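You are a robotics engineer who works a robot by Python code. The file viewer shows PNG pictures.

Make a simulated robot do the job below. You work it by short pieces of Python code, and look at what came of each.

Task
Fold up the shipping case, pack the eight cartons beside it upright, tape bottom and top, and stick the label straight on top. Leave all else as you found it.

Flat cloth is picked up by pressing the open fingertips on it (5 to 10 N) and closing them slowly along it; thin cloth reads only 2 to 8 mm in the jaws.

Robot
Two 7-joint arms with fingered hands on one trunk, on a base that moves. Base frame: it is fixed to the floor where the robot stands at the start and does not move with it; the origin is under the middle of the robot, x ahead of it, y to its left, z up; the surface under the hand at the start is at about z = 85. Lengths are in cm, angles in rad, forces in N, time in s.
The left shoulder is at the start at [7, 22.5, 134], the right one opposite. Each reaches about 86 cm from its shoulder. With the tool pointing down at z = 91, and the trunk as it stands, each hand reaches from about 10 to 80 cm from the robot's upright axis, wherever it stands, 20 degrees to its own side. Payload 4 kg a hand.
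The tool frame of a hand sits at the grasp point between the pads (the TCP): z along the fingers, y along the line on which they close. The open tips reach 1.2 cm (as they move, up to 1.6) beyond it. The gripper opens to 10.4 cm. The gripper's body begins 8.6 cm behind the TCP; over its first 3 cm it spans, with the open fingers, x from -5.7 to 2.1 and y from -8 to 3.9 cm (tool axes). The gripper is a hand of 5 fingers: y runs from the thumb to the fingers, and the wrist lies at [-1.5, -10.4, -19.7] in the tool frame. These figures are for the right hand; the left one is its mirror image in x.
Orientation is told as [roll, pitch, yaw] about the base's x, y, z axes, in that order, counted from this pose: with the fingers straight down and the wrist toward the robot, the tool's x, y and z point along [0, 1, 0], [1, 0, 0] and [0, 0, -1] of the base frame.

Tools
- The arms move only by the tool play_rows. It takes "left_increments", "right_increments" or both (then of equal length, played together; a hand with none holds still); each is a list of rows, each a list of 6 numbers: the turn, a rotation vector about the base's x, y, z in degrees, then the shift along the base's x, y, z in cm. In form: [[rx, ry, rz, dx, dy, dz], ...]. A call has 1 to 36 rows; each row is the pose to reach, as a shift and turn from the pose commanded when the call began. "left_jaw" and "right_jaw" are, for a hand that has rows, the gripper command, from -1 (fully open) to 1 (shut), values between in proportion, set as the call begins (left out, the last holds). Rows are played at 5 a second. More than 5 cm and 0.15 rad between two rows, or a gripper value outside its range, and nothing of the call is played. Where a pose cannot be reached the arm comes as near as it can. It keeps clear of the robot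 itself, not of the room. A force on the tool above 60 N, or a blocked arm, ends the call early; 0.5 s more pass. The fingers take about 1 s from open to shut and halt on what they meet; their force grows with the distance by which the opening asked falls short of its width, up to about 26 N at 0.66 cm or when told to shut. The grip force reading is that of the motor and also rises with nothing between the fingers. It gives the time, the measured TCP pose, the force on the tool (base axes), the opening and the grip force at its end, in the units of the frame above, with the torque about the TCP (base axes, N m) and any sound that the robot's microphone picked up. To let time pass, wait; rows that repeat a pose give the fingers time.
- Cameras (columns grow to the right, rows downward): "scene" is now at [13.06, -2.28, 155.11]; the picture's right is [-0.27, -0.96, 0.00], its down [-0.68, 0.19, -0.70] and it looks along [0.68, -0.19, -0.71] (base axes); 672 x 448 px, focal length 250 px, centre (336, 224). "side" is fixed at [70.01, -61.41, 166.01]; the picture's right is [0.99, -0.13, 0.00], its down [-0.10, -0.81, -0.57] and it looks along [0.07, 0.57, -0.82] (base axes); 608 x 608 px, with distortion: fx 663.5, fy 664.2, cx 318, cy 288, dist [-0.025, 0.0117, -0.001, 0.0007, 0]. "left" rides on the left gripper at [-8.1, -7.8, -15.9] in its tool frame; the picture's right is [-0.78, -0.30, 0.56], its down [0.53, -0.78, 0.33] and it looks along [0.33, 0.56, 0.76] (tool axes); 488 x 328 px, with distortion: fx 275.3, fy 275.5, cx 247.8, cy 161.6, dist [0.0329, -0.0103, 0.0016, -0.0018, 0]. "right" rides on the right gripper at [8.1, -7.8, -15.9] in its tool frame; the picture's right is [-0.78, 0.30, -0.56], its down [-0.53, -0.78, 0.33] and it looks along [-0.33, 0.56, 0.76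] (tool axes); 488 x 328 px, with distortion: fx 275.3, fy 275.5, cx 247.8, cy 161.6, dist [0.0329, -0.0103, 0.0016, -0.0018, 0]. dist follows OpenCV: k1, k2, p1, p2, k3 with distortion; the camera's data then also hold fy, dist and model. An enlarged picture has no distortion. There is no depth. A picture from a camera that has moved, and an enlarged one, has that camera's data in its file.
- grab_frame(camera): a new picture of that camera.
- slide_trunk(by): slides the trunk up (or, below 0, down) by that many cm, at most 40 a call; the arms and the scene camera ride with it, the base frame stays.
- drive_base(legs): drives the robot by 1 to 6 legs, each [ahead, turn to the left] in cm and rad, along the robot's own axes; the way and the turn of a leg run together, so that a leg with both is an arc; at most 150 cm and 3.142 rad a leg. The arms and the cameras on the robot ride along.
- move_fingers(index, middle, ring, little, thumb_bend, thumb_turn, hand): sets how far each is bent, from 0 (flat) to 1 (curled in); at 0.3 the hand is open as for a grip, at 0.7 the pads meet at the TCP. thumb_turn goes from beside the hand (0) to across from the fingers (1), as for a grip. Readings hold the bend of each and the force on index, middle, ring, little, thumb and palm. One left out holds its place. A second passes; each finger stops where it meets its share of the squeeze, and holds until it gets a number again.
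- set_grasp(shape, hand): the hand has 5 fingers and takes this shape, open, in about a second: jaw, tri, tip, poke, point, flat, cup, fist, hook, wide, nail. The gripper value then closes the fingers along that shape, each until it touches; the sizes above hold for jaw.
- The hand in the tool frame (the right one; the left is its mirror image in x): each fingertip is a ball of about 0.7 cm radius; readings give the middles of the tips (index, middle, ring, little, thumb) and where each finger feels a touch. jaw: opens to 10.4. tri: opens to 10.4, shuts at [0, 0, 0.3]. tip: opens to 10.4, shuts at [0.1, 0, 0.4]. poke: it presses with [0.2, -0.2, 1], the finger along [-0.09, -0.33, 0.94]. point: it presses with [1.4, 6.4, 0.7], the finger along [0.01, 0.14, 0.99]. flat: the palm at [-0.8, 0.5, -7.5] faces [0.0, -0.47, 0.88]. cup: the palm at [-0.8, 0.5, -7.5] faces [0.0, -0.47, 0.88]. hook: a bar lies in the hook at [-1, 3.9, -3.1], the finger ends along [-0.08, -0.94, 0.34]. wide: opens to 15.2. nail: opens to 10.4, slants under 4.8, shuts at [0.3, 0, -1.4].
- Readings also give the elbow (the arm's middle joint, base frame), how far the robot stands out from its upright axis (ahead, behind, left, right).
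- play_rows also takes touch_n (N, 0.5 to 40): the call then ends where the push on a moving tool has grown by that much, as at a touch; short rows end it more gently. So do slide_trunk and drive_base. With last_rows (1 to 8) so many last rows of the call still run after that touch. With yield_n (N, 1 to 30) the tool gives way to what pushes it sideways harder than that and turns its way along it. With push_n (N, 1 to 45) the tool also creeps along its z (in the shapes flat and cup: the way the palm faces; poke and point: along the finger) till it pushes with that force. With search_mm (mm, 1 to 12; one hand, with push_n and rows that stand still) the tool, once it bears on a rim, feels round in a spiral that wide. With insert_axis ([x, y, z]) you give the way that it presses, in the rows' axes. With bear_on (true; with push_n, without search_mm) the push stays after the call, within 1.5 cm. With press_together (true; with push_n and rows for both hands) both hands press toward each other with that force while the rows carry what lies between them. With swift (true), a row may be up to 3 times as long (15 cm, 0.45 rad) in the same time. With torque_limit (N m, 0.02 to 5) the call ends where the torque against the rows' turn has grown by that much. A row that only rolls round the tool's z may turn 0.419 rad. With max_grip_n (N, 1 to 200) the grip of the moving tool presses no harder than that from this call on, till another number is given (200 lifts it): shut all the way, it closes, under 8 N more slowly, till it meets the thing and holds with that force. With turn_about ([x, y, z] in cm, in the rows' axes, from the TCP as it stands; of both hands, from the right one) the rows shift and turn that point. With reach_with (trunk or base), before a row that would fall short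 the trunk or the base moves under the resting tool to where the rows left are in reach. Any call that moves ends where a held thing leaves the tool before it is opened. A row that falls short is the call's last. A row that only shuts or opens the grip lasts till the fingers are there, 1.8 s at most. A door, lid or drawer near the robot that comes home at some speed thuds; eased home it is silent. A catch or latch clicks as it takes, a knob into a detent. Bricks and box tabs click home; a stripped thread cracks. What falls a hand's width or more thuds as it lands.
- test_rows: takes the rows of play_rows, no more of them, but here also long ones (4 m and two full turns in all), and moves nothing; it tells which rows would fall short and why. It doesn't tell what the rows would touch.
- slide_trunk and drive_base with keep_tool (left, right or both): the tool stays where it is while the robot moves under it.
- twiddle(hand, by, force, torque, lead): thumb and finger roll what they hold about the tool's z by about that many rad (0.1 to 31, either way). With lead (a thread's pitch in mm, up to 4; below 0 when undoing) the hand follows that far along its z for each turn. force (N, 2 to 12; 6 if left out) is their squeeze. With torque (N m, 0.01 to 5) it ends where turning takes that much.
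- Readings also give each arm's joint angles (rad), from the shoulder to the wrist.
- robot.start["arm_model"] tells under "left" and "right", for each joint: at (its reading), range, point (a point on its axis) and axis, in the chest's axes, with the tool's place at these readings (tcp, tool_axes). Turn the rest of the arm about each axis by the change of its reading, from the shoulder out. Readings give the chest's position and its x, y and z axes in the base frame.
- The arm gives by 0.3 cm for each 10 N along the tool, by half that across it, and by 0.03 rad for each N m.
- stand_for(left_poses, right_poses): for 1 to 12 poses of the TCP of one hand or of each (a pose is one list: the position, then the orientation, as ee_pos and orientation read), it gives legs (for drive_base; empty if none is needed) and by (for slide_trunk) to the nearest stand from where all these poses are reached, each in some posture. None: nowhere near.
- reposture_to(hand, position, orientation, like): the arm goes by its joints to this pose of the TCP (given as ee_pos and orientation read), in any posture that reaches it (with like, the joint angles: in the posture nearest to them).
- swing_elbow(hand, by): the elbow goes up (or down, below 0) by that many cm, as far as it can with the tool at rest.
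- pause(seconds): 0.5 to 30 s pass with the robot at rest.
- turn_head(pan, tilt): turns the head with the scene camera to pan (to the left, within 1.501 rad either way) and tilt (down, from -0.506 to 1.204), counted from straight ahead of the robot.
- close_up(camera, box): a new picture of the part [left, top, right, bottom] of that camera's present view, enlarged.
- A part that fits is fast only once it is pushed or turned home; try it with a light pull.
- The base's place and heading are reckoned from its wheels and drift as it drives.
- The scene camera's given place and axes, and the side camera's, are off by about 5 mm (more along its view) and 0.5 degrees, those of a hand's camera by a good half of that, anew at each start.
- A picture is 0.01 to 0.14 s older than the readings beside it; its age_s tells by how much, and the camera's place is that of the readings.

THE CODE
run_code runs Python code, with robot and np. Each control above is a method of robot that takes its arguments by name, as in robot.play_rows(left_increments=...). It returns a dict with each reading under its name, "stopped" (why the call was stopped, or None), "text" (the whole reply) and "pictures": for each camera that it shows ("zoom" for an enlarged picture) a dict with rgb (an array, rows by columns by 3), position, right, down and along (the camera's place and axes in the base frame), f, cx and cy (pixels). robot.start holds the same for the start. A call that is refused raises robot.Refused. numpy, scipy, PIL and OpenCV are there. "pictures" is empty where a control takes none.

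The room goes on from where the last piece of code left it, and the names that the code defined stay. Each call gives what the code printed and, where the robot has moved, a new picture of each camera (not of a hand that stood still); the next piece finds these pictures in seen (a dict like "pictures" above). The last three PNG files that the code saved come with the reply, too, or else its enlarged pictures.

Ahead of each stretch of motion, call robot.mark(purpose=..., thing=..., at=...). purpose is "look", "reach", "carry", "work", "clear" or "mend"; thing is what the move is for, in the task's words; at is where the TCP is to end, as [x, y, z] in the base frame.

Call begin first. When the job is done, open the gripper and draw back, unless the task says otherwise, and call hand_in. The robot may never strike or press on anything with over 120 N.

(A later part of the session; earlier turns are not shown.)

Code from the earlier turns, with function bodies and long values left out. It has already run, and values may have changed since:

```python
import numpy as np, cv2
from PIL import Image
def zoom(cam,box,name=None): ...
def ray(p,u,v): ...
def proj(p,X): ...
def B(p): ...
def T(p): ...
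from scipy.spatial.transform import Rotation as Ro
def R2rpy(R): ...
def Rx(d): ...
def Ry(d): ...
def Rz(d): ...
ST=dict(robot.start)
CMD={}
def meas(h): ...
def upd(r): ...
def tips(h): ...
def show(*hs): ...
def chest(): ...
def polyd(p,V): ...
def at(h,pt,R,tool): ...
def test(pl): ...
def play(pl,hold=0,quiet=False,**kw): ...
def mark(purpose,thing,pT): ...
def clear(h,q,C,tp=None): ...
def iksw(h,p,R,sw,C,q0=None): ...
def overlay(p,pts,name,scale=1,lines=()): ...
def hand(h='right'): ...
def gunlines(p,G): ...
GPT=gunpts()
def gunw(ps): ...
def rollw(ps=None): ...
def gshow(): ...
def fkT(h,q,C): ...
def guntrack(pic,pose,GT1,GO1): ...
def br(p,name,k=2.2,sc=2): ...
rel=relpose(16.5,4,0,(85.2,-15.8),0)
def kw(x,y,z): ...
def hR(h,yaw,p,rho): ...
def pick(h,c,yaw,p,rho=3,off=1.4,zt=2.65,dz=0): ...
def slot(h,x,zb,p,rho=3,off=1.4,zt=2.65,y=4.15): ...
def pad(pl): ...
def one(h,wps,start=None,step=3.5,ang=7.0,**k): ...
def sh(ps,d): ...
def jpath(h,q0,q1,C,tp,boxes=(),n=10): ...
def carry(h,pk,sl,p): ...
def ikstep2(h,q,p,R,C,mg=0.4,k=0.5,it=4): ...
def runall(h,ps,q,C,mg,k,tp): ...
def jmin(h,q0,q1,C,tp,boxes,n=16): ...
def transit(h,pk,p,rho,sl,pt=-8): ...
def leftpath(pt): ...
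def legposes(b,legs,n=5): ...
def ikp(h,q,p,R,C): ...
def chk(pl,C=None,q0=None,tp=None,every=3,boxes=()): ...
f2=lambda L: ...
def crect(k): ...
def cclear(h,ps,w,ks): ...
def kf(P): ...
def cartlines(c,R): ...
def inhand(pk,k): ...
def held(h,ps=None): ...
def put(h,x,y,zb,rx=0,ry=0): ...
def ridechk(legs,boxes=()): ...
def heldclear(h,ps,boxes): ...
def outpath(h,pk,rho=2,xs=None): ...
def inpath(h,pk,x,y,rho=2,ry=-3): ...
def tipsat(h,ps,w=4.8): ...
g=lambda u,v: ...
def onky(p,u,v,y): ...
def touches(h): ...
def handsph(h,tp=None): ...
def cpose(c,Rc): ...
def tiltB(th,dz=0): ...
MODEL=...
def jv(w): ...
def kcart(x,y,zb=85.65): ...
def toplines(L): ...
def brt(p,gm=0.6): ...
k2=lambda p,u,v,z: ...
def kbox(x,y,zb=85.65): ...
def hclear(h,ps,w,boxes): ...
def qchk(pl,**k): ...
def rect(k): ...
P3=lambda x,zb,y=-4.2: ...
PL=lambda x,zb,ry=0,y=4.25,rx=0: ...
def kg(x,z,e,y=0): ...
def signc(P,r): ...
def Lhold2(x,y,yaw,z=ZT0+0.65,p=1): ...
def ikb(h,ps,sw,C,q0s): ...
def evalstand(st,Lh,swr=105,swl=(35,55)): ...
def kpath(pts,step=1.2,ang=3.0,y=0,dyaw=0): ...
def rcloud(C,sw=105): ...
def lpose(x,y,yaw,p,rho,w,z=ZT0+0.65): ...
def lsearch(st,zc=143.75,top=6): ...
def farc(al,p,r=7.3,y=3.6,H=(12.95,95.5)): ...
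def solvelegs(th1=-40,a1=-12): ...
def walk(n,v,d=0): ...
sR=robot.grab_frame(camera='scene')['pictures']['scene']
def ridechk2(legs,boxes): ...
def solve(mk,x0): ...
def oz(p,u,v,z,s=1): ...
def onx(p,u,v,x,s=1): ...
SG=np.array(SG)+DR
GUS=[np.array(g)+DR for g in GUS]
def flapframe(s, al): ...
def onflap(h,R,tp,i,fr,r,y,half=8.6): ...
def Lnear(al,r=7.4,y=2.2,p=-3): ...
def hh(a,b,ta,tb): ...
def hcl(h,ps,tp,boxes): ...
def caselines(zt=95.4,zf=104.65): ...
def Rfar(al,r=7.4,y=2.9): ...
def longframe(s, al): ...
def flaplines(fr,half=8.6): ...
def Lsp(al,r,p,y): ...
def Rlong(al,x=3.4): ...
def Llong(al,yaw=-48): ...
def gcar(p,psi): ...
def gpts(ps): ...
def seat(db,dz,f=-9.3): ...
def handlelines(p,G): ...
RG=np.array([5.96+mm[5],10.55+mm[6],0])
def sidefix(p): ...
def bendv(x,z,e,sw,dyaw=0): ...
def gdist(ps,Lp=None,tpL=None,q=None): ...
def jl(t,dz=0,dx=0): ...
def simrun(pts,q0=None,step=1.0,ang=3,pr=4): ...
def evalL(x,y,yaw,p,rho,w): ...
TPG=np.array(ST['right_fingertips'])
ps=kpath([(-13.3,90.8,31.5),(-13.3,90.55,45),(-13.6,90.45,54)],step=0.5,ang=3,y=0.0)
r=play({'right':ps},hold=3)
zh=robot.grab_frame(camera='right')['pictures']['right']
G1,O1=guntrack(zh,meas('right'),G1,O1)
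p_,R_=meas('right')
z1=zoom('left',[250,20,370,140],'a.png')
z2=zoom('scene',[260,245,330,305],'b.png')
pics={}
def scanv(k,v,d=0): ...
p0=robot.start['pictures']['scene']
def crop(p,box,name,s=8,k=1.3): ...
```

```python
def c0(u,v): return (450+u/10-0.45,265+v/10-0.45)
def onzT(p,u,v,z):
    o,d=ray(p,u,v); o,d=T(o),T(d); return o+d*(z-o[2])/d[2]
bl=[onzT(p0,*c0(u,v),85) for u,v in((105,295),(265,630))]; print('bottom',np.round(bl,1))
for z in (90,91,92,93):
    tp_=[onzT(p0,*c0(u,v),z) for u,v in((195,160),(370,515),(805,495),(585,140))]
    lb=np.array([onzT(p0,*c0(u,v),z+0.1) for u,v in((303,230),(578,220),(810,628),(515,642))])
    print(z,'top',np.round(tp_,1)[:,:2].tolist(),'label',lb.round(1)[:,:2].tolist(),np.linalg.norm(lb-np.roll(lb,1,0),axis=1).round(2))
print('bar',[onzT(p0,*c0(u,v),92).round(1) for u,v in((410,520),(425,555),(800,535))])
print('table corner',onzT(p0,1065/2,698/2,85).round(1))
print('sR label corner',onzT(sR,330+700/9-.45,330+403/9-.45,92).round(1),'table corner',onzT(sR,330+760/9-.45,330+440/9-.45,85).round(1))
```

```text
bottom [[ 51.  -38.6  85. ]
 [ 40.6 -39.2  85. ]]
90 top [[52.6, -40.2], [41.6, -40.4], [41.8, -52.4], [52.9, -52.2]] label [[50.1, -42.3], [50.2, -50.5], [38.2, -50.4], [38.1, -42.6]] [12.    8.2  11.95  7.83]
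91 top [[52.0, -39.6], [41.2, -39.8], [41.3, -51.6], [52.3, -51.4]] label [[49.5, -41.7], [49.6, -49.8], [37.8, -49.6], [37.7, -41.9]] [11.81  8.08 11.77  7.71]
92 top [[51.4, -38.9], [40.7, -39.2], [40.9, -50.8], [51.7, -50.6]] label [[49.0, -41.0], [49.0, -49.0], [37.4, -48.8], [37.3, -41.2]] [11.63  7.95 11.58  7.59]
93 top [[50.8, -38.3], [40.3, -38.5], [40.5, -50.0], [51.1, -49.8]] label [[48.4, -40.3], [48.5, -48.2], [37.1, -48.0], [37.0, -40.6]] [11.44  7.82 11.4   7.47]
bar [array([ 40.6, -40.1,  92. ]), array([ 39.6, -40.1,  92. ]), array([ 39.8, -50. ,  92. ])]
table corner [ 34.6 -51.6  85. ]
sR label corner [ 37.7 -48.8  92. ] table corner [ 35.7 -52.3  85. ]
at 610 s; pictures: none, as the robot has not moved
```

```python
GT,GO=G1,O1; ROLT=GO+GT@RG; TPG=np.array(ST['right_fingertips']); C=chest(); qn=np.array(ST['right_joint angles'])
J=np.array([[0.6,3,0.9],[-1.1,3,0.9],[-2.8,3,0.5],[-4.3,3,-0.8],[0.6,5.9,0.3],[-1.1,5.9,0.4],[0,-3,0.75],[0,-6,0.2]])
def relpose(tilt,roll=0,dz=0,xy=(85.7,-17.15),psi=9.7):
    G=Rz(psi)@Rx(-tilt)@Ry(-roll); R=G@GT.T; P=GPT@G.T
    o=np.array([xy[0],xy[1],85.0-P[:,2].min()+dz]); return o-R@GO,R
for tilt,roll in ((16.5,4),(14,4),(12,4),(14,0),(14,8),(12,8),(10,10)):
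    ps=relpose(tilt,roll,0,(85.3,-16),4); P=gunw(ps); G=ps[1]@GT; o=ps[0]+ps[1]@GO
    print(tilt,roll,'tcp',ps[0].round(1),'rpy',np.degrees(R2rpy(ps[1])).round(0),'low',P[P[:,2].argmin()].round(1),'roll ctr z %.1f'%o[2],'handle end z %.1f'%(o+G@[2.7,-18.8,0])[2],'tips z',(J@ps[1].T+ps[0])[:,2].round(1))
    q,er=iksw('right',*ps,115,C,[0.5,1.3,-1.4,1.1,2.0,-0.4,-0.4]); print('   ',round(er,2),clear('right',q,C,TPG),q.round(1))
print(rel[0].round(1),np.degrees(R2rpy(rel[1])).round(0),(J@rel[1].T+rel[0])[:,2].round(1))
```

```text
16.5 4 tcp [ 87.2 -26.6  87.3] rpy [ 3. 16. 32.] low [90.  -5.2 85. ] roll ctr z 90.3 handle end z 95.8 tips z [85.6 85.6 85.9 87.  85.4 85.2 87.4 88.8]
    0.0 sign 6.2(11) wall 57.9(0) elb [ 61. -29. 129.] [ 0.3  1.1 -1.   0.7  2.2 -0.6 -0.9]
14 4 tcp [ 87.2 -26.5  86.4] rpy [ 5. 15. 33.] low [90. -5. 85.] roll ctr z 89.8 handle end z 94.6 tips z [84.8 84.7 84.9 86.  84.6 84.4 86.4 87.7]
    0.0 sign 5.3(11) wall 57.9(0) elb [ 61. -27. 128.] [ 0.4  1.1 -1.   0.6  2.3 -0.7 -1. ]
12 4 tcp [ 87.1 -26.3  85.6] rpy [ 7. 14. 33.] low [90.  -4.8 85. ] roll ctr z 89.5 handle end z 93.6 tips z [84.1 83.9 84.1 85.2 84.  83.7 85.6 86.9]
    0.0 sign 4.7(11) wall 57.9(0) elb [ 61. -26. 126.] [ 0.4  1.  -1.   0.4  2.4 -0.7 -1.1]
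14 0 tcp [ 86.7 -26.5  86.7] rpy [ 7. 18. 33.] low [90.7 -4.9 85. ] roll ctr z 90.2 handle end z 94.8 tips z [85.  84.8 85.  86.  84.7 84.4 86.9 88.4]
    0.0 sign 6.0(11) wall 57.9(0) elb [ 62. -26. 127.] [ 0.4  1.  -1.   0.5  2.3 -0.7 -1. ]
14 8 tcp [ 87.6 -26.4  86.1] rpy [ 3. 11. 33.] low [90.2 -4.9 85. ] roll ctr z 89.5 handle end z 94.4 tips z [84.6 84.6 84.9 86.1 84.7 84.5 85.9 87.1]
    0.0 sign 4.7(11) wall 57.9(0) elb [ 60. -28. 128.] [ 0.3  1.1 -0.9  0.6  2.3 -0.6 -1.1]
12 8 tcp [ 87.6 -26.3  85.3] rpy [ 5. 10. 34.] low [90.1 -4.7 85. ] roll ctr z 89.1 handle end z 93.4 tips z [84.  83.8 84.1 85.2 84.  83.8 85.1 86.2]
    0.0 sign 4.0(11) wall 57.9(0) elb [ 61. -27. 126.] [ 0.3  1.  -1.   0.5  2.5 -0.7 -1.2]
10 10 tcp [ 87.7 -26.1  84.6] rpy [ 6.  8. 34.] low [ 81.4 -13.5  85. ] roll ctr z 88.6 handle end z 92.3 tips z [83.3 83.2 83.4 84.5 83.5 83.3 84.2 85.2]
    0.0 sign 3.1(11) wall 57.9(0) elb [ 61. -25. 125.] [ 0.4  1.  -1.   0.3  2.6 -0.7 -1.4]
[ 86.9 -26.9  87.4] [ 0. 13. 28.] [85.9 85.9 86.2 87.5 85.8 85.7 87.3 88.5]
at 610 s; pictures: none, as the robot has not moved
```

```python
rel=relpose(17.5,6,0,(85.7,-17.0),7); print(rel[0].round(1),(J@rel[1].T+rel[0])[:,2].round(1))
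upp=(rel[0]+[0,0.5,5],rel[1])
qt,er=iksw('right',*upp,110,C,[0.5,1.3,-1.4,1.1,2.0,-0.4,-0.4]); print(er,qt.round(2),clear('right',qt,C,TPG))
print(kf(rollw(CMD['right'])[0]).round(2))
b1=kg(-16.6,91.2,55,0.3); b2=kg(-16.8,96.5,55,-0.5); b3=kg(-14.5,101,55,-1.5)
qb=qn.copy()
for b_ in (b1,b2,b3): qb,_,_=ikp('right',qb,*b_,C); print(qb.round(2),clear('right',qb,C,TPG),gdist(b_))
def gsign(ps): return round(float(np.min([polyd(gunw(ps),SG)]+[polyd(gunw(ps),g) for g in GUS])),1)
ts=np.linspace(0,1,9); PS=[fkT('right',qb+(qt-qb)*t,C) for t in ts]
for t,ps in zip(ts,PS): p,G=rollw(ps); print(round(t,2),'tcp',ps[0].round(0),'roller',p.round(0),'f',G[:,1].round(2),'u',G[:,2].round(2),gdist(ps),gsign(ps),clear('right',qb+(qt-qb)*t,C,TPG))
```

```text
[ 88.3 -27.5  87.5] [85.9 85.9 86.2 87.5 85.7 85.6 87.6 88.9]
1.1733024571951412e-08 [ 0.17  1.23 -0.7   0.88  1.97 -0.65 -0.76] sign 9.4(12) wall 57.9(0) elb [ 60. -32. 132.]
[-14.26   0.59  90.11]
[ 1.04  0.39 -1.92  2.07 -0.19 -0.98 -1.17] sign 5.4(18) wall 16.7(31) elb [ 66.  -2. 127.] gun-case 2.3 hand-case 15.9 gun-L 3.6 hand-L 3.4 xmax 59.0/54.0 ymax 34.1 zmin 90.1
[ 1.13  0.41 -1.88  2.21 -0.06 -1.07 -1.21] sign 7.8(18) wall 17.5(31) elb [ 67.  -2. 130.] gun-case 2.9 hand-case 19.8 gun-L 5.0 hand-L 5.8 xmax 58.8/53.8 ymax 33.3 zmin 95.4
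[ 1.25  0.49 -1.83  2.31  0.08 -1.06 -1.24] sign 11.0(18) wall 18.5(31) elb [ 69.  -3. 134.] gun-case 4.6 hand-case 22.2 gun-L 5.0 hand-L 6.9 xmax 61.1/56.1 ymax 32.3 zmin 99.9
0.0 tcp [ 50.  36. 120.] roller [ 57.  30. 101.] f [ 0.57  0.   -0.82] u [ 0. -1. -0.] gun-case 4.6 hand-case 22.2 gun-L 5.0 hand-L 6.9 xmax 61.1/56.1 ymax 32.4 zmin 99.9 16.9 sign 11.0(18) wall 18.5(31) elb [ 69.  -3. 134.]
0.12 tcp [ 58.  34. 113.] roller [57. 24. 94.] f [ 0.3  -0.28 -0.91] u [-0.27 -0.94  0.2 ] gun-case -0.8 hand-case 14.0 gun-L 8.8 hand-L 6.2 xmax 65.6/61.7 ymax 33.0 zmin 92.4 15.0 sign 7.1(18) wall 19.4(38) elb [ 69.  -7. 131.]
0.25 tcp [ 65.  29. 105.] roller [56. 18. 89.] f [-0.08 -0.44 -0.89] u [-0.47 -0.77  0.42] gun-case -0.2 hand-case 7.4 gun-L 9.1 hand-L 5.8 xmax 67.8/69.1 ymax 31.3 zmin 87.2 12.2 sign 5.4(18) wall 21.6(38) elb [ 68. -11. 129.]
0.38 tcp [70. 22. 99.] roller [54. 14. 87.] f [-0.47 -0.42 -0.78] u [-0.57 -0.53  0.63] gun-case 1.6 hand-case 2.3 gun-L 13.4 hand-L 8.9 xmax 71.6/74.3 ymax 26.0 zmin 84.5 7.3 sign 6.0(18) wall 26.4(38) elb [ 67. -15. 127.]
0.5 tcp [74. 13. 93.] roller [54. 13. 86.] f [-0.76 -0.21 -0.61] u [-0.56 -0.26  0.79] gun-case 6.2 hand-case 2.4 gun-L 21.6 hand-L 17.6 xmax 78.7/77.5 ymax 17.2 zmin 83.6 3.1 sign 7.6(18) wall 33.8(38) elb [ 65. -19. 127.]
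0.62 tcp [78.  4. 90.] roller [58. 12. 87.] f [-0.88  0.13 -0.46] u [-0.46 -0.03  0.88] gun-case 8.9 hand-case 10.8 gun-L 25.6 hand-L 28.4 xmax 84.1/81.1 ymax 12.9 zmin 83.8 2.9 sign 7.9(10) wall 42.8(25) elb [ 63. -23. 127.]
0.75 tcp [81. -6. 88.] roller [66. 10. 87.] f [-0.79  0.5  -0.36] u [-0.33  0.14  0.93] gun-case 10.8 hand-case 21.4 gun-L 26.6 hand-L 39.4 xmax 88.3/86.7 ymax 11.0 zmin 84.5 7.0 sign 7.5(11) wall 53.5(32) elb [ 62. -26. 128.]
0.88 tcp [ 84. -16.  89.] roller [77.  4. 89.] f [-0.51  0.8  -0.32] u [-0.21  0.24  0.95] gun-case 16.1 hand-case 32.1 gun-L 34.0 hand-L 50.2 xmax 90.7/91.8 ymax 5.7 zmin 86.1 14.0 sign 7.7(11) wall 57.9(0) elb [ 61. -29. 130.]
1.0 tcp [ 88. -27.  93.] roller [90. -6. 93.] f [-0.12  0.95 -0.3 ] u [-0.14  0.28  0.95] gun-case 26.2 hand-case 44.7 gun-L 47.6 hand-L 59.4 xmax 91.9/95.7 ymax -3.8 zmin 90.0 16.9 sign 9.4(12) wall 57.9(0) elb [ 60. -32. 132.]
at 610 s; pictures: none, as the robot has not moved
```

```python
RP=[None,(60,26,102),(62,22,102.5),(63.5,19,102.5),(65.5,16.5,101.5),(68.5,13.5,100),(74,9.5,97.5),(82,3,95)]
W=[b1,b2,b3]+[at('right',RP[i],PS[i][1],ROLT) for i in range(1,8)]+[upp,(rel[0]+[0,0,1.0],rel[1])]
plR=one('right',W,step=4.0,ang=8.3); n=len(plR); print(n)
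Lup=sh(CMD['left'],(0.3,0.8,3.2))
plL=one('left',[Lup],step=1.2); plL=[CMD['left']]+plL; plL=(plL+[plL[-1]]*n)[:n]
for m in ([.5,.5],[.4,0]):
    MODEL[:]=m; q=chk({'right':plR,'left':plL},tp={'right':TPG},every=4 if m[1] else 0)
MODEL[:]=[.5,.5]
for i,ps in enumerate(plR):
    if i%2==0: print(i,rollw(ps)[0].round(0),gdist(ps,plL[i]),gsign(ps),'rot %.0f'%np.degrees(Ro.from_matrix(ps[1]@CMD['right'][1].T).magnitude()))
test({'right':plR[:20],'left':plL[:20]})
```

```text
31
0 l [61. 43. 97.] elb [ 26.  46. 122.] [ 0.8  0.3 -0.9  1.1  1.1 -1.3 -1.2] || r [ 48.  37. 110.] elb [ 66.  -2. 127.] [ 1.   0.4 -1.9  2.1 -0.2 -1.  -1.2]
4 l [ 61.  44. 101.] elb [ 26.  47. 123.] [ 0.8  0.3 -0.9  1.2  1.1 -1.3 -1.2] || r [ 53.  36. 121.] elb [ 70.  -4. 135.] [ 1.3  0.5 -1.8  2.3  0.3 -1.1 -1.2]
8 l [ 61.  44. 101.] elb [ 26.  47. 123.] [ 0.8  0.3 -0.9  1.2  1.1 -1.3 -1.2] || r [ 67.  35. 120.] elb [ 71.  -7. 140.] [ 1.4  0.6 -1.7  2.   0.9 -1.  -1.2]
12 l [ 61.  44. 101.] elb [ 26.  47. 123.] [ 0.8  0.3 -0.9  1.2  1.1 -1.3 -1.2] || r [ 79.  28. 115.] elb [ 71. -11. 140.] [ 1.4  0.7 -1.6  1.7  1.3 -1.  -1.3]
16 l [ 61.  44. 101.] elb [ 26.  47. 123.] [ 0.8  0.3 -0.9  1.2  1.1 -1.3 -1.2] || r [ 86.  17. 108.] elb [ 70. -15. 138.] [ 1.3  0.9 -1.6  1.4  1.5 -1.  -1.2]
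20 l [ 61.  44. 101.] elb [ 26.  47. 123.] [ 0.8  0.3 -0.9  1.2  1.1 -1.3 -1.2] || r [ 89.   2. 102.] elb [ 68. -21. 136.] [ 1.2  1.  -1.6  1.2  1.7 -0.9 -1.1]
24 l [ 61.  44. 101.] elb [ 26.  47. 123.] [ 0.8  0.3 -0.9  1.2  1.1 -1.3 -1.2] || r [ 89. -12.  97.] elb [ 65. -27. 136.] [ 0.9  1.2 -1.5  1.1  2.  -0.8 -1. ]
28 l [ 61.  44. 101.] elb [ 26.  47. 123.] [ 0.8  0.3 -0.9  1.2  1.1 -1.3 -1.2] || r [ 88. -26.  93.] elb [ 62. -31. 135.] [ 0.6  1.3 -1.5  0.9  2.4 -0.6 -0.9]
30 l [ 61.  44. 101.] elb [ 26.  47. 123.] [ 0.8  0.3 -0.9  1.2  1.1 -1.3 -1.2] || r [ 88. -28.  89.] elb [ 62. -28. 131.] [ 0.5  1.2 -1.2  0.7  2.4 -0.6 -1. ]
n 31 {'l sign': (29.2, 0, 24), 'l err': (-0.0, 30, 0), 'l wall': (1.3, 30, 7), 'l elbwall': (1.3, 30, 7), 'r sign': (5.1, 0, 18), 'r err': (-0.0, 30, 0), 'arms': (3.4, 0, 0)}
n 31 {'l sign': (29.2, 0, 24), 'l err': (-0.0, 30, 0), 'l wall': (1.3, 30, 7), 'l elbwall': (1.3, 30, 7), 'r sign': (5.1, 0, 18), 'r err': (-0.0, 30, 0), 'arms': (3.4, 0, 0)}
0 [55. 31. 91.] gun-case 2.0 hand-case 15.4 gun-L 3.5 hand-L 3.4 xmax 59.3/54.4 ymax 34.3 zmin 89.7 19.3 rot 1
2 [55. 30. 98.] gun-case 3.4 hand-case 20.9 gun-L 5.9 hand-L 6.4 xmax 59.1/54.2 ymax 33.0 zmin 97.1 17.4 rot 2
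4 [ 58.  28. 101.] gun-case 4.4 hand-case 21.8 gun-L 6.5 hand-L 6.0 xmax 63.1/57.5 ymax 32.6 zmin 100.0 16.4 rot 9
6 [ 60.  26. 102.] gun-case 4.8 hand-case 21.4 gun-L 7.4 hand-L 6.3 xmax 68.1/64.2 ymax 35.4 zmin 100.4 16.5 rot 25
8 [ 61.  24. 102.] gun-case 4.8 hand-case 21.1 gun-L 9.2 hand-L 7.6 xmax 71.9/71.3 ymax 35.8 zmin 100.4 15.5 rot 41
10 [ 62.  21. 103.] gun-case 4.8 hand-case 20.2 gun-L 11.8 hand-L 10.7 xmax 75.1/77.5 ymax 34.5 zmin 100.4 14.4 rot 57
12 [ 63.  19. 102.] gun-case 4.7 hand-case 18.4 gun-L 14.6 hand-L 14.1 xmax 79.5/82.8 ymax 31.5 zmin 100.1 13.8 rot 73
14 [ 64.  18. 102.] gun-case 4.8 hand-case 16.0 gun-L 16.8 hand-L 17.9 xmax 85.8/86.7 ymax 26.7 zmin 99.5 13.9 rot 89
16 [ 66.  16. 101.] gun-case 5.4 hand-case 13.4 gun-L 19.0 hand-L 23.1 xmax 90.6/89.1 ymax 20.2 zmin 98.7 14.4 rot 105
18 [ 67.  15. 100.] gun-case 6.5 hand-case 13.1 gun-L 21.2 hand-L 29.2 xmax 93.6/90.4 ymax 15.9 zmin 97.8 15.6 rot 120
20 [70. 13. 99.] gun-case 8.4 hand-case 16.0 gun-L 23.4 hand-L 35.5 xmax 95.5/92.8 ymax 13.7 zmin 96.5 16.3 rot 134
22 [73. 10. 98.] gun-case 11.0 hand-case 21.5 gun-L 26.9 hand-L 42.3 xmax 96.4/94.6 ymax 11.3 zmin 95.0 17.2 rot 149
24 [78.  6. 96.] gun-case 14.2 hand-case 28.5 gun-L 32.2 hand-L 49.7 xmax 96.0/95.9 ymax 7.9 zmin 93.4 19.8 rot 162
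26 [84.  1. 95.] gun-case 18.9 hand-case 36.1 gun-L 39.2 hand-L 55.4 xmax 94.8/96.5 ymax 3.0 zmin 91.9 17.9 rot 175
28 [89. -5. 93.] gun-case 25.3 hand-case 43.8 gun-L 47.3 hand-L 59.7 xmax 92.4/95.8 ymax -3.1 zmin 90.6 16.7 rot 173
30 [90. -6. 89.] gun-case 26.7 hand-case 44.2 gun-L 50.0 hand-L 59.9 xmax 91.8/95.7 ymax -4.3 zmin 86.0 15.5 rot 171
TEST: every row is in reach
at 610 s; pictures: scene, side
```

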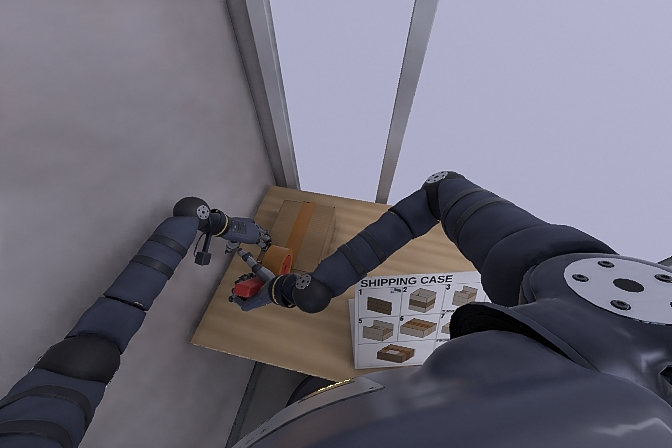

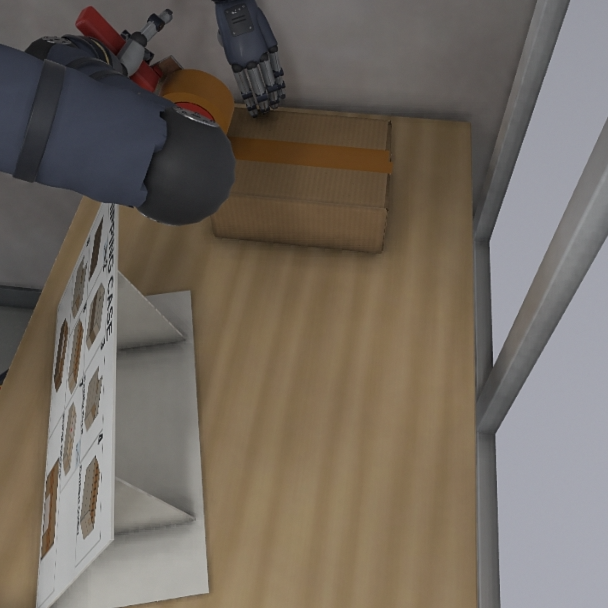

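```python
b0=kg(-15.5,90.3,56,0.5)
R1=[b0]+plR[:20]; Lup=sh(CMD['left'],(0.3,-0.1,3.2))
plL=[CMD['left']]*2+one('left',[Lup],step=1.2); plL=(plL+[plL[-1]]*30)[:len(R1)]
mark('carry','tape gun',rel[0])
r=play({'right':R1,'left':plL}); gshow(); hand()
zh=robot.grab_frame(camera='right')['pictures']['right']
G1,O1=guntrack(zh,meas('right'),G1,O1); G1,O1=guntrack(zh,meas('right'),G1,O1); p_,R_=meas('right')
overlay(brt(zh),[],'c.png',1.5,gunlines(p_+R_@O1,R_@G1))
z1=zoom('left',[230,0,390,160],'a.png'); br(z1,'a.png',2.0,2)
z2=zoom('scene',[240,180,360,300],'b.png'); br(z2,'b.png',1.5,1.5)
```

```text
["left joints allow a turn about the tool's z of: [1.222, -2.269]", "right joints allow a turn about the tool's z of: [4.014, -1.92]", 'stops so far: 2']
right p [ 88.58   6.25 103.45] rpy [ -8.  20. 108.] F [-0.8  0.1 -3.3] Tq [-0.02 -0.4   0.02] w 4.65 ff [11.4, 11.3, 8.9, 12.0, 29.9, 28.4] elb [ 69. -20. 136.] q [ 1.17  0.99 -1.52  1.26  1.67 -0.97 -1.12]
left p [ 60.66  43.35 100.18] rpy [  8.  14. -63.] F [-0.2 -0.  -1.2] Tq [-0.    0.01  0.  ] w 9.36 ff [0.1, 0.1, 0.1, 0.0, 0.0, 0.0] elb [ 26.  47. 122.] q [ 0.8   0.29 -0.93  1.24  1.07 -1.31 -1.16]
roller [ 68.75  13.82 100.04] e 152.5 u [-0.47 -0.03  0.89] cmd [ 68.43  13.56 100.03]
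tips [[0.69, -0.19, -3.78], [-0.86, -0.79, -4.44], [-2.56, -1.09, -5.01], [-3.98, -0.4, -5.62], [0.3, -4.87, 0.31]]
bend [0.87, 0.92, 0.92, 0.92, 0.33, 1.0] ff [11.4, 11.3, 8.9, 12.0, 29.9, 28.4] grip 50.7
['right_touch: [[1.08, 3.0, -3.6], [-0.8, -1.03, -4.87], [-2.03, -1.5, -5.14], [-3.49, -0.86, -5.84], [0.39, -2.09, -7.75]]']
n 151 rms 1.28 rot(b,f,u) deg [-0.6  12.87 -6.44] shift [0.32 0.07 0.16] roller moved (b,f,u) [ 2.59 -0.39 -0.97]
n 151 rms 1.31 rot(b,f,u) deg [-0.63 12.81 -6.49] shift [0.31 0.07 0.17] roller moved (b,f,u) [ 2.6  -0.4  -0.97]
at 616 s; pictures: scene, right, left, side, c.png, a.png, b.png
```

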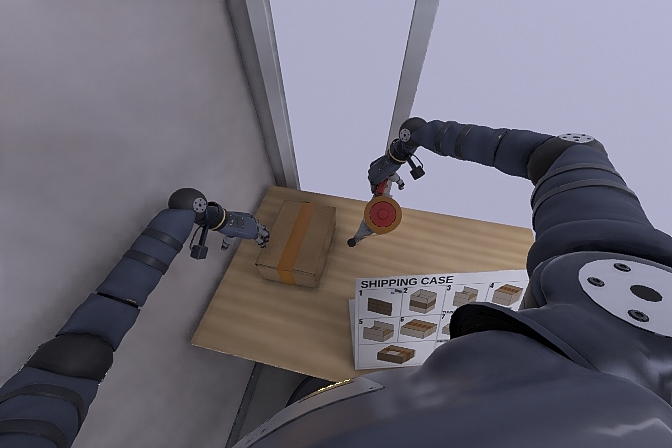

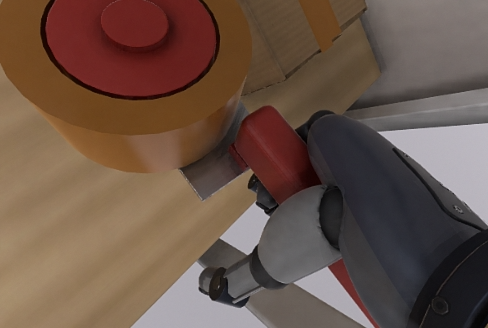

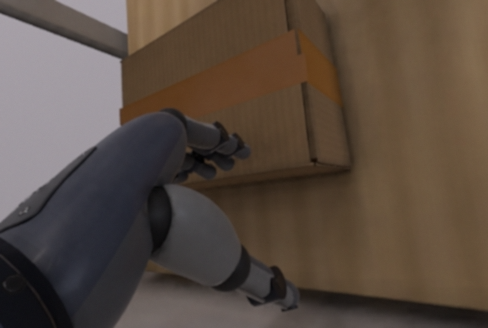

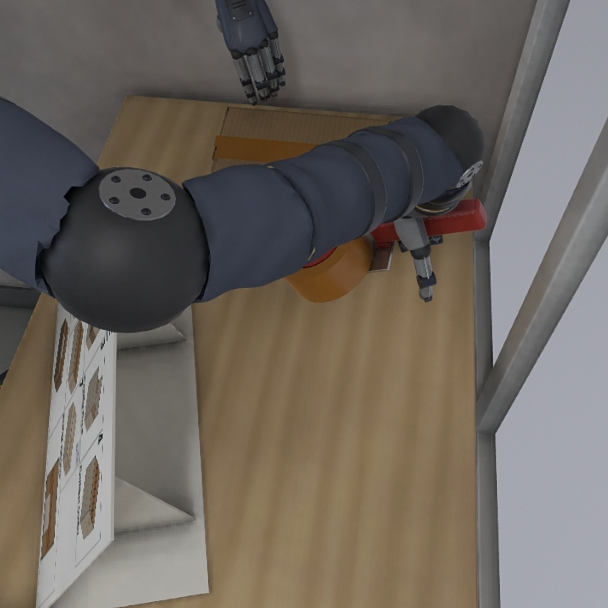

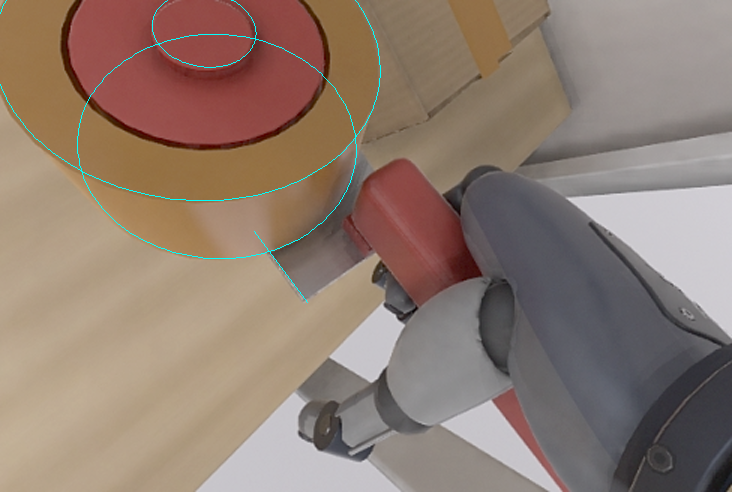

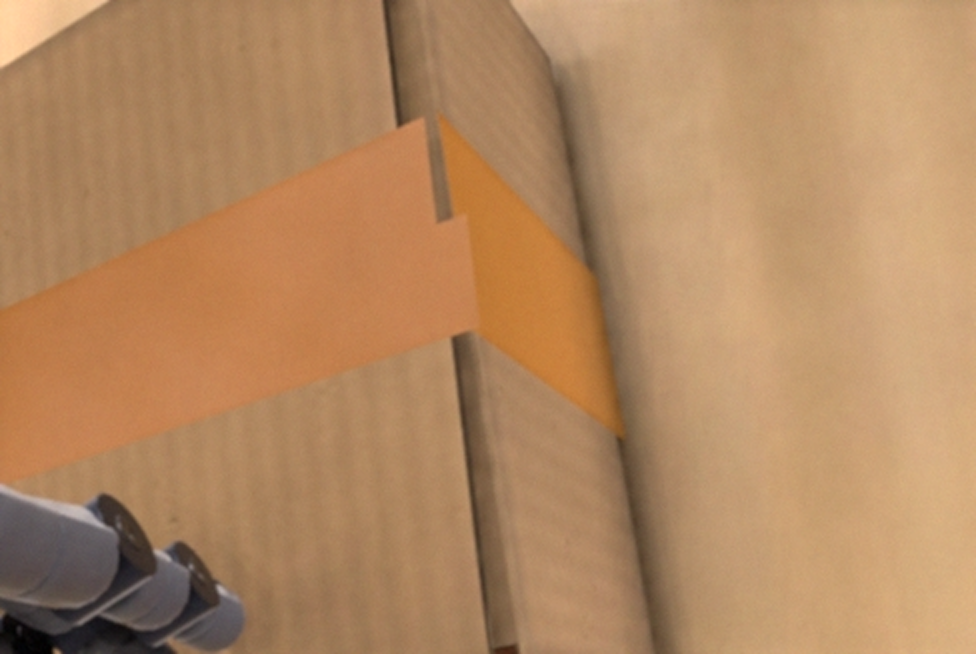

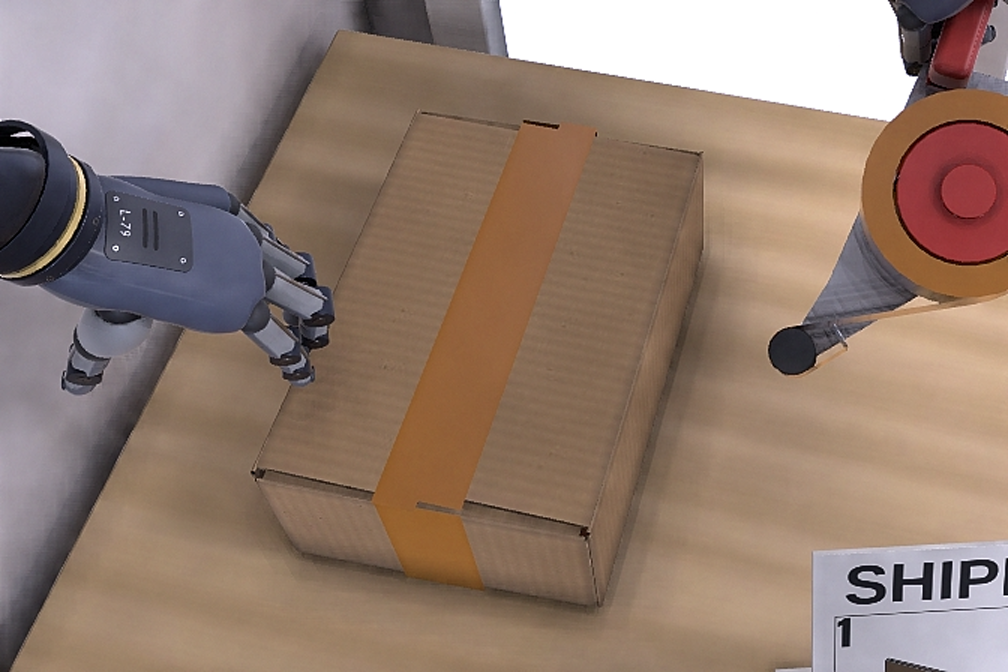

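```python
GT,GO=G1,O1; ROLT=GO+GT@RG; TPG=np.array(ST['right_fingertips']); C=chest()
print('cam now',T(np.array(zh['position'])).round(1))
rel=relpose(17.3,6,0,(85.7,-17.0),7); print(rel[0].round(1),(J@rel[1].T+rel[0])[:,2].round(1))
W=[plR[22],plR[25],(rel[0]+[0,1.5,4.5],rel[1]),(rel[0]+[0,0,1.0],rel[1])]
pl=one('right',W,step=3.9,ang=8.3); q=chk({'right':pl},tp={'right':TPG},every=3); test({'right':pl})
print([ (ps[0]+ps[1]@[8.1,-7.8,-15.9]).round(0).tolist() for ps in pl[::2]])
print([round(float(gunw(ps)[:,2].min()),1) for ps in pl],[gsign(ps) for ps in pl])
z1=zoom('right',[235,0,385,110],'a.png'); br(z1,'a.png',1.6,2)
```

```text
cam now [ 79.5   0.8 119.9]
[ 88.5 -27.3  87.4] [85.8 85.8 86.1 87.3 85.7 85.6 87.4 88.6]
0 r [ 88.   4. 103.] elb [ 69. -21. 136.] [ 1.2  1.  -1.5  1.3  1.7 -0.9 -1.1]
3 r [89. -6. 99.] elb [ 67. -25. 136.] [ 1.   1.2 -1.5  1.2  1.8 -0.9 -1. ]
6 r [ 89. -17.  96.] elb [ 65. -28. 136.] [ 0.8  1.3 -1.5  1.   2.1 -0.7 -0.9]
9 r [ 89. -25.  93.] elb [ 63. -30. 135.] [ 0.6  1.3 -1.4  0.9  2.4 -0.5 -0.9]
11 r [ 89. -27.  88.] elb [ 62. -29. 130.] [ 0.4  1.2 -1.2  0.7  2.4 -0.6 -1.1]
n 12 {'r sign': (7.7, 11, 11), 'r err': (-0.0, 11, 0), 'arms': (33.3, 0, 0)}
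TEST: every row is in reach
[[79.0, -1.0, 119.0], [80.0, -5.0, 117.0], [80.0, -10.0, 115.0], [81.0, -15.0, 113.0], [81.0, -19.0, 111.0], [81.0, -23.0, 108.0]]
[96.6, 95.8, 95.1, 94.4, 93.6, 92.9, 92.1, 91.5, 91.0, 90.1, 88.0, 86.0] [15.7, 16.0, 16.4, 17.1, 18.3, 19.3, 18.3, 17.6, 17.1, 16.9, 16.2, 15.5]
at 616 s; pictures: scene, side, a.png
```

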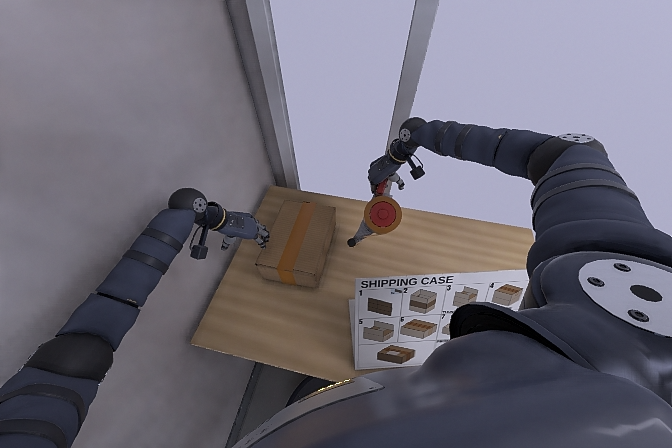

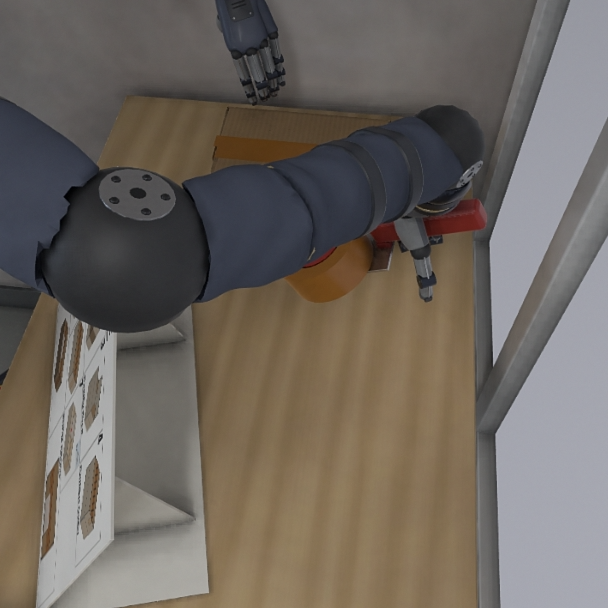

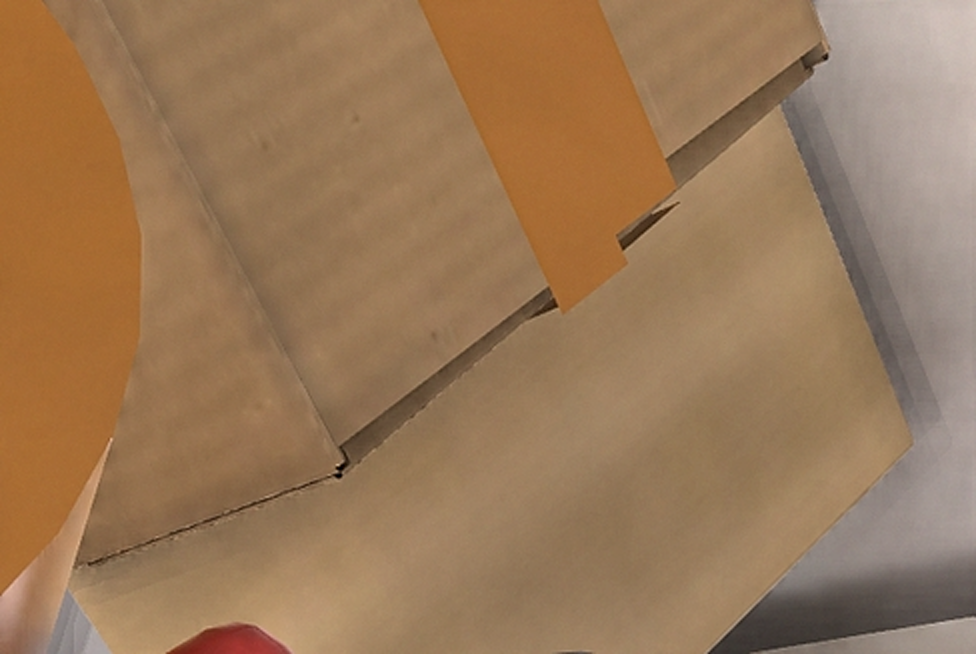

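```python
r=play({'right':pl}); gshow()
r=play({'right':one('right',[sh(rel,(0,0,-0.8))],step=0.3,ease=False)},touch_n=2.0); gshow(); print((J@meas('right')[1].T+meas('right')[0])[:,2].round(1)); hand(); show('left')
zh=robot.grab_frame(camera='right')['pictures']['right']
G1,O1=guntrack(zh,meas('right'),G1,O1); p_,R_=meas('right'); print('roll centre',(p_+R_@O1).round(2),'lowest',((GPT@G1.T+O1)@R_.T+p_)[:,2].min())
z3=sidefix(zoom('side',[270,330,520,608],'c.png')); br(z3,'c.png',1.5,1.5)
```

```text
["right joints allow a turn about the tool's z of: [0.175, -0.175]", 'stops so far: 2']
right p [ 88.51 -27.3   88.27] rpy [ 2. 14. 35.] F [-0.4 -0.3 -3.9] Tq [-0.37 -0.07  0.01] w 4.57 ff [10.5, 11.9, 9.2, 11.4, 25.8, 26.8] elb [ 63. -29. 131.] q [ 0.51  1.17 -1.36  0.68  2.55 -0.57 -1.09]
roller [90.28 -6.07 88.53] e 112.4 u [-0.13  0.28  0.95] cmd [90.4  -6.11 88.74]
STOPPED: stopped in row 6 (right hand): the force on the tool changed by as much as was asked; the commanded pose now lies on the row's line, as far along as the tool got
["right joints allow a turn about the tool's z of: [0.175, -0.175]", 'stops so far: 2', "stopped in row 6 (right hand): the force on the tool changed by as much as was asked; the commanded pose now lies on the row's line, as far along as the tool got"]
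right p [ 88.78 -27.16  87.25] rpy [ 2. 13. 35.] F [-1.9 -0.1 -3.3] Tq [-0.19 -0.08 -0.04] w 4.56 ff [9.9, 11.7, 9.4, 11.8, 26.1, 26.7] elb [ 62. -27. 129.] q [ 0.45  1.1  -1.22  0.57  2.52 -0.61 -1.13]
roller [90.72 -5.96 87.89] e 111.7 u [-0.14  0.27  0.95] cmd [90.72 -5.96 87.89]
[85.7 85.6 86.  87.2 85.6 85.5 87.2 88.4]
tips [[0.69, -0.19, -3.78], [-0.86, -0.79, -4.44], [-2.56, -1.08, -4.9], [-3.98, -0.4, -5.62], [0.35, -4.63, 0.29]]
bend [0.87, 0.92, 0.92, 0.92, 0.34, 1.0] ff [9.9, 11.7, 9.4, 11.8, 26.1, 26.7] grip 47.5
['right_touch: [[1.07, 2.97, -3.58], [-0.85, -0.96, -4.8], [-2.1, -1.51, -5.23], [-3.58, -0.89, -5.82], [0.45, -2.12, -7.74]]']
left p [ 60.81  43.26 100.31] rpy [  8.  14. -63.] F [-0.4  0.2  0.6] Tq [-0.03  0.01  0.01] w 9.36 ff [0.0, 0.0, 0.0, 0.0, 0.0, 0.0] elb [ 26.  47. 122.] q [ 0.8   0.28 -0.93  1.23  1.07 -1.31 -1.16]
n 147 rms 1.34 rot(b,f,u) deg [-0.29 12.81 -7.04] shift [ 0.17 -0.01  0.13] roller moved (b,f,u) [ 2.66 -0.53 -0.91]
roll centre [ 85.95 -16.93  90.3 ] lowest 85.27290237511326
at 620 s; pictures: scene, right, side, c.png
```

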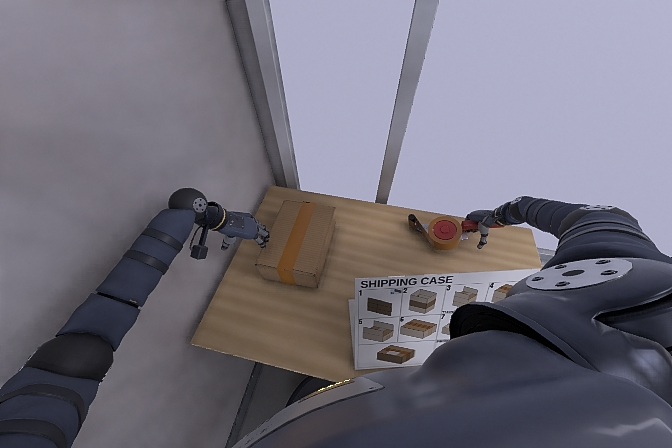

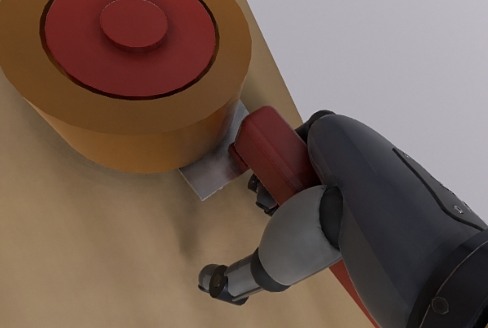

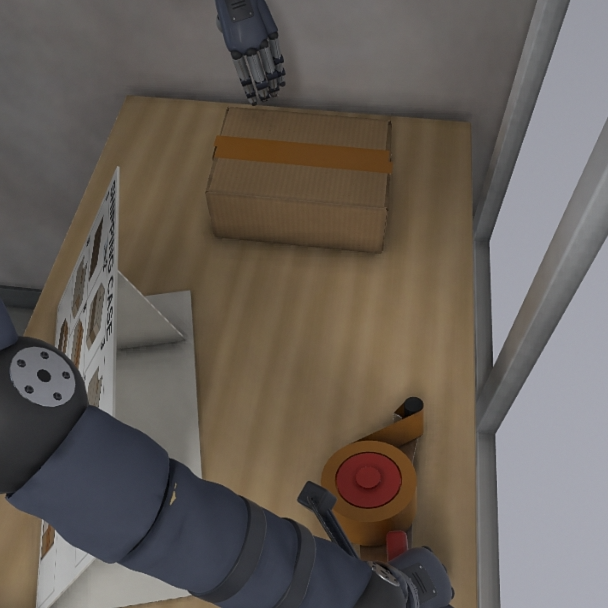

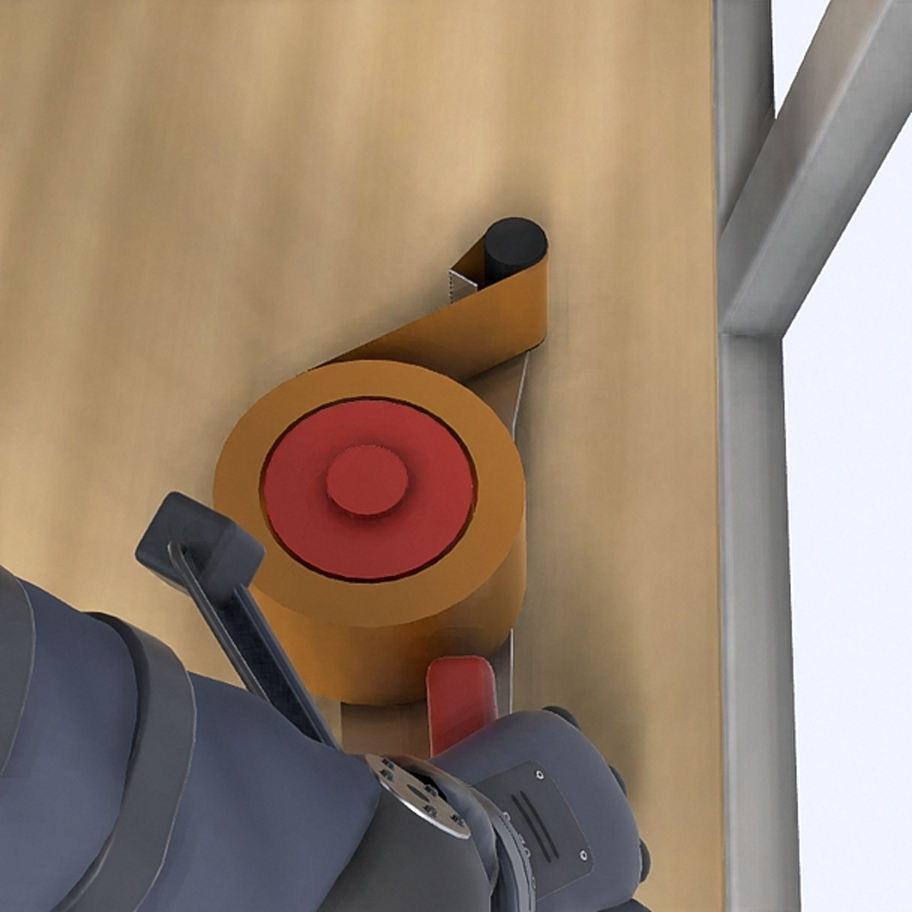

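```python
p,R=CMD['right']
mark('clear','tape gun',p+np.array([0,0,0.3]))
r=upd(robot.move_fingers(index=0.62,middle=0.62,ring=0.62,little=0.62,thumb_bend=0.3,hand='right'))
print(r['stopped']); show('right'); hand('right'); print([l for l in r['text'].split('\n') if 'heard' in l])
r=upd(robot.move_fingers(index=0.32,middle=0.32,ring=0.32,little=0.32,hand='right'))
print(r['stopped']); show('right'); hand('right'); print(tips('right').round(1)); print([l for l in r['text'].split('\n') if 'heard' in l])
ps={c:robot.grab_frame(camera=c)['pictures'][c] for c in ('scene','side','right')}
br(ps['right'],'a.png',1.3,2)
z3=sidefix(zoom('side',[270,330,520,608],'c.png')); br(z3,'c.png',1.5,1.5)
z2=zoom('scene',[395,180,525,280],'b.png'); br(z2,'b.png',1.4,1.5)
```

```text
None
right p [ 88.54 -27.34  87.38] rpy [ 2. 14. 35.] F [-0.1 -0.  -1.1] Tq [-0.01  0.03  0.  ] w 5.89 ff [1.3, 0.1, 0.0, 0.1, 0.1, 0.1] elb [ 62. -27. 129.] q [ 0.46  1.11 -1.24  0.59  2.49 -0.6  -1.1 ]
tips [[0.36, 1.85, -0.56], [-0.98, 1.25, -0.51], [-2.7, 1.1, -0.86], [-4.01, 0.73, -2.76], [-0.54, -5.41, 0.27]]
bend [0.69, 0.71, 0.72, 0.75, 0.37, 1.0] ff [1.3, 0.1, 0.0, 0.1, 0.1, 0.1] grip 0.5
['right_touch: [[0.38, 2.62, -1.55], -, -, -, -]']
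[]
None
right p [ 88.68 -27.17  87.56] rpy [ 2. 14. 35.] F [-0.3 -0.4  2.7] Tq [ 0.05 -0.15  0.  ] w 7.61 ff [0.8, 2.7, 0.0, 0.0, 0.1, 0.1] elb [ 62. -28. 129.] q [ 0.46  1.12 -1.24  0.6   2.49 -0.6  -1.1 ]
tips [[0.47, 3.1, 0.19], [-1.1, 5.75, 0.3], [-2.76, 5.28, 0.04], [-3.81, 2.53, -1.69], [-0.9, -5.65, 0.13]]
bend [0.52, 0.31, 0.35, 0.6, 0.35, 1.0] ff [0.8, 2.7, 0.0, 0.0, 0.1, 0.1] grip 2.3
['right_touch: [[0.76, 2.71, 0.33], [-1.47, 5.99, 1.13], -, -, -]']
[[ 90.9 -25.1  86.7]
 [ 93.8 -24.9  85.9]
 [ 94.4 -26.5  86.2]
 [ 93.2 -28.7  88.5]
 [ 84.6 -31.1  88.7]]
[]
at 624 s; pictures: scene, right, side, a.png, c.png, b.png
```

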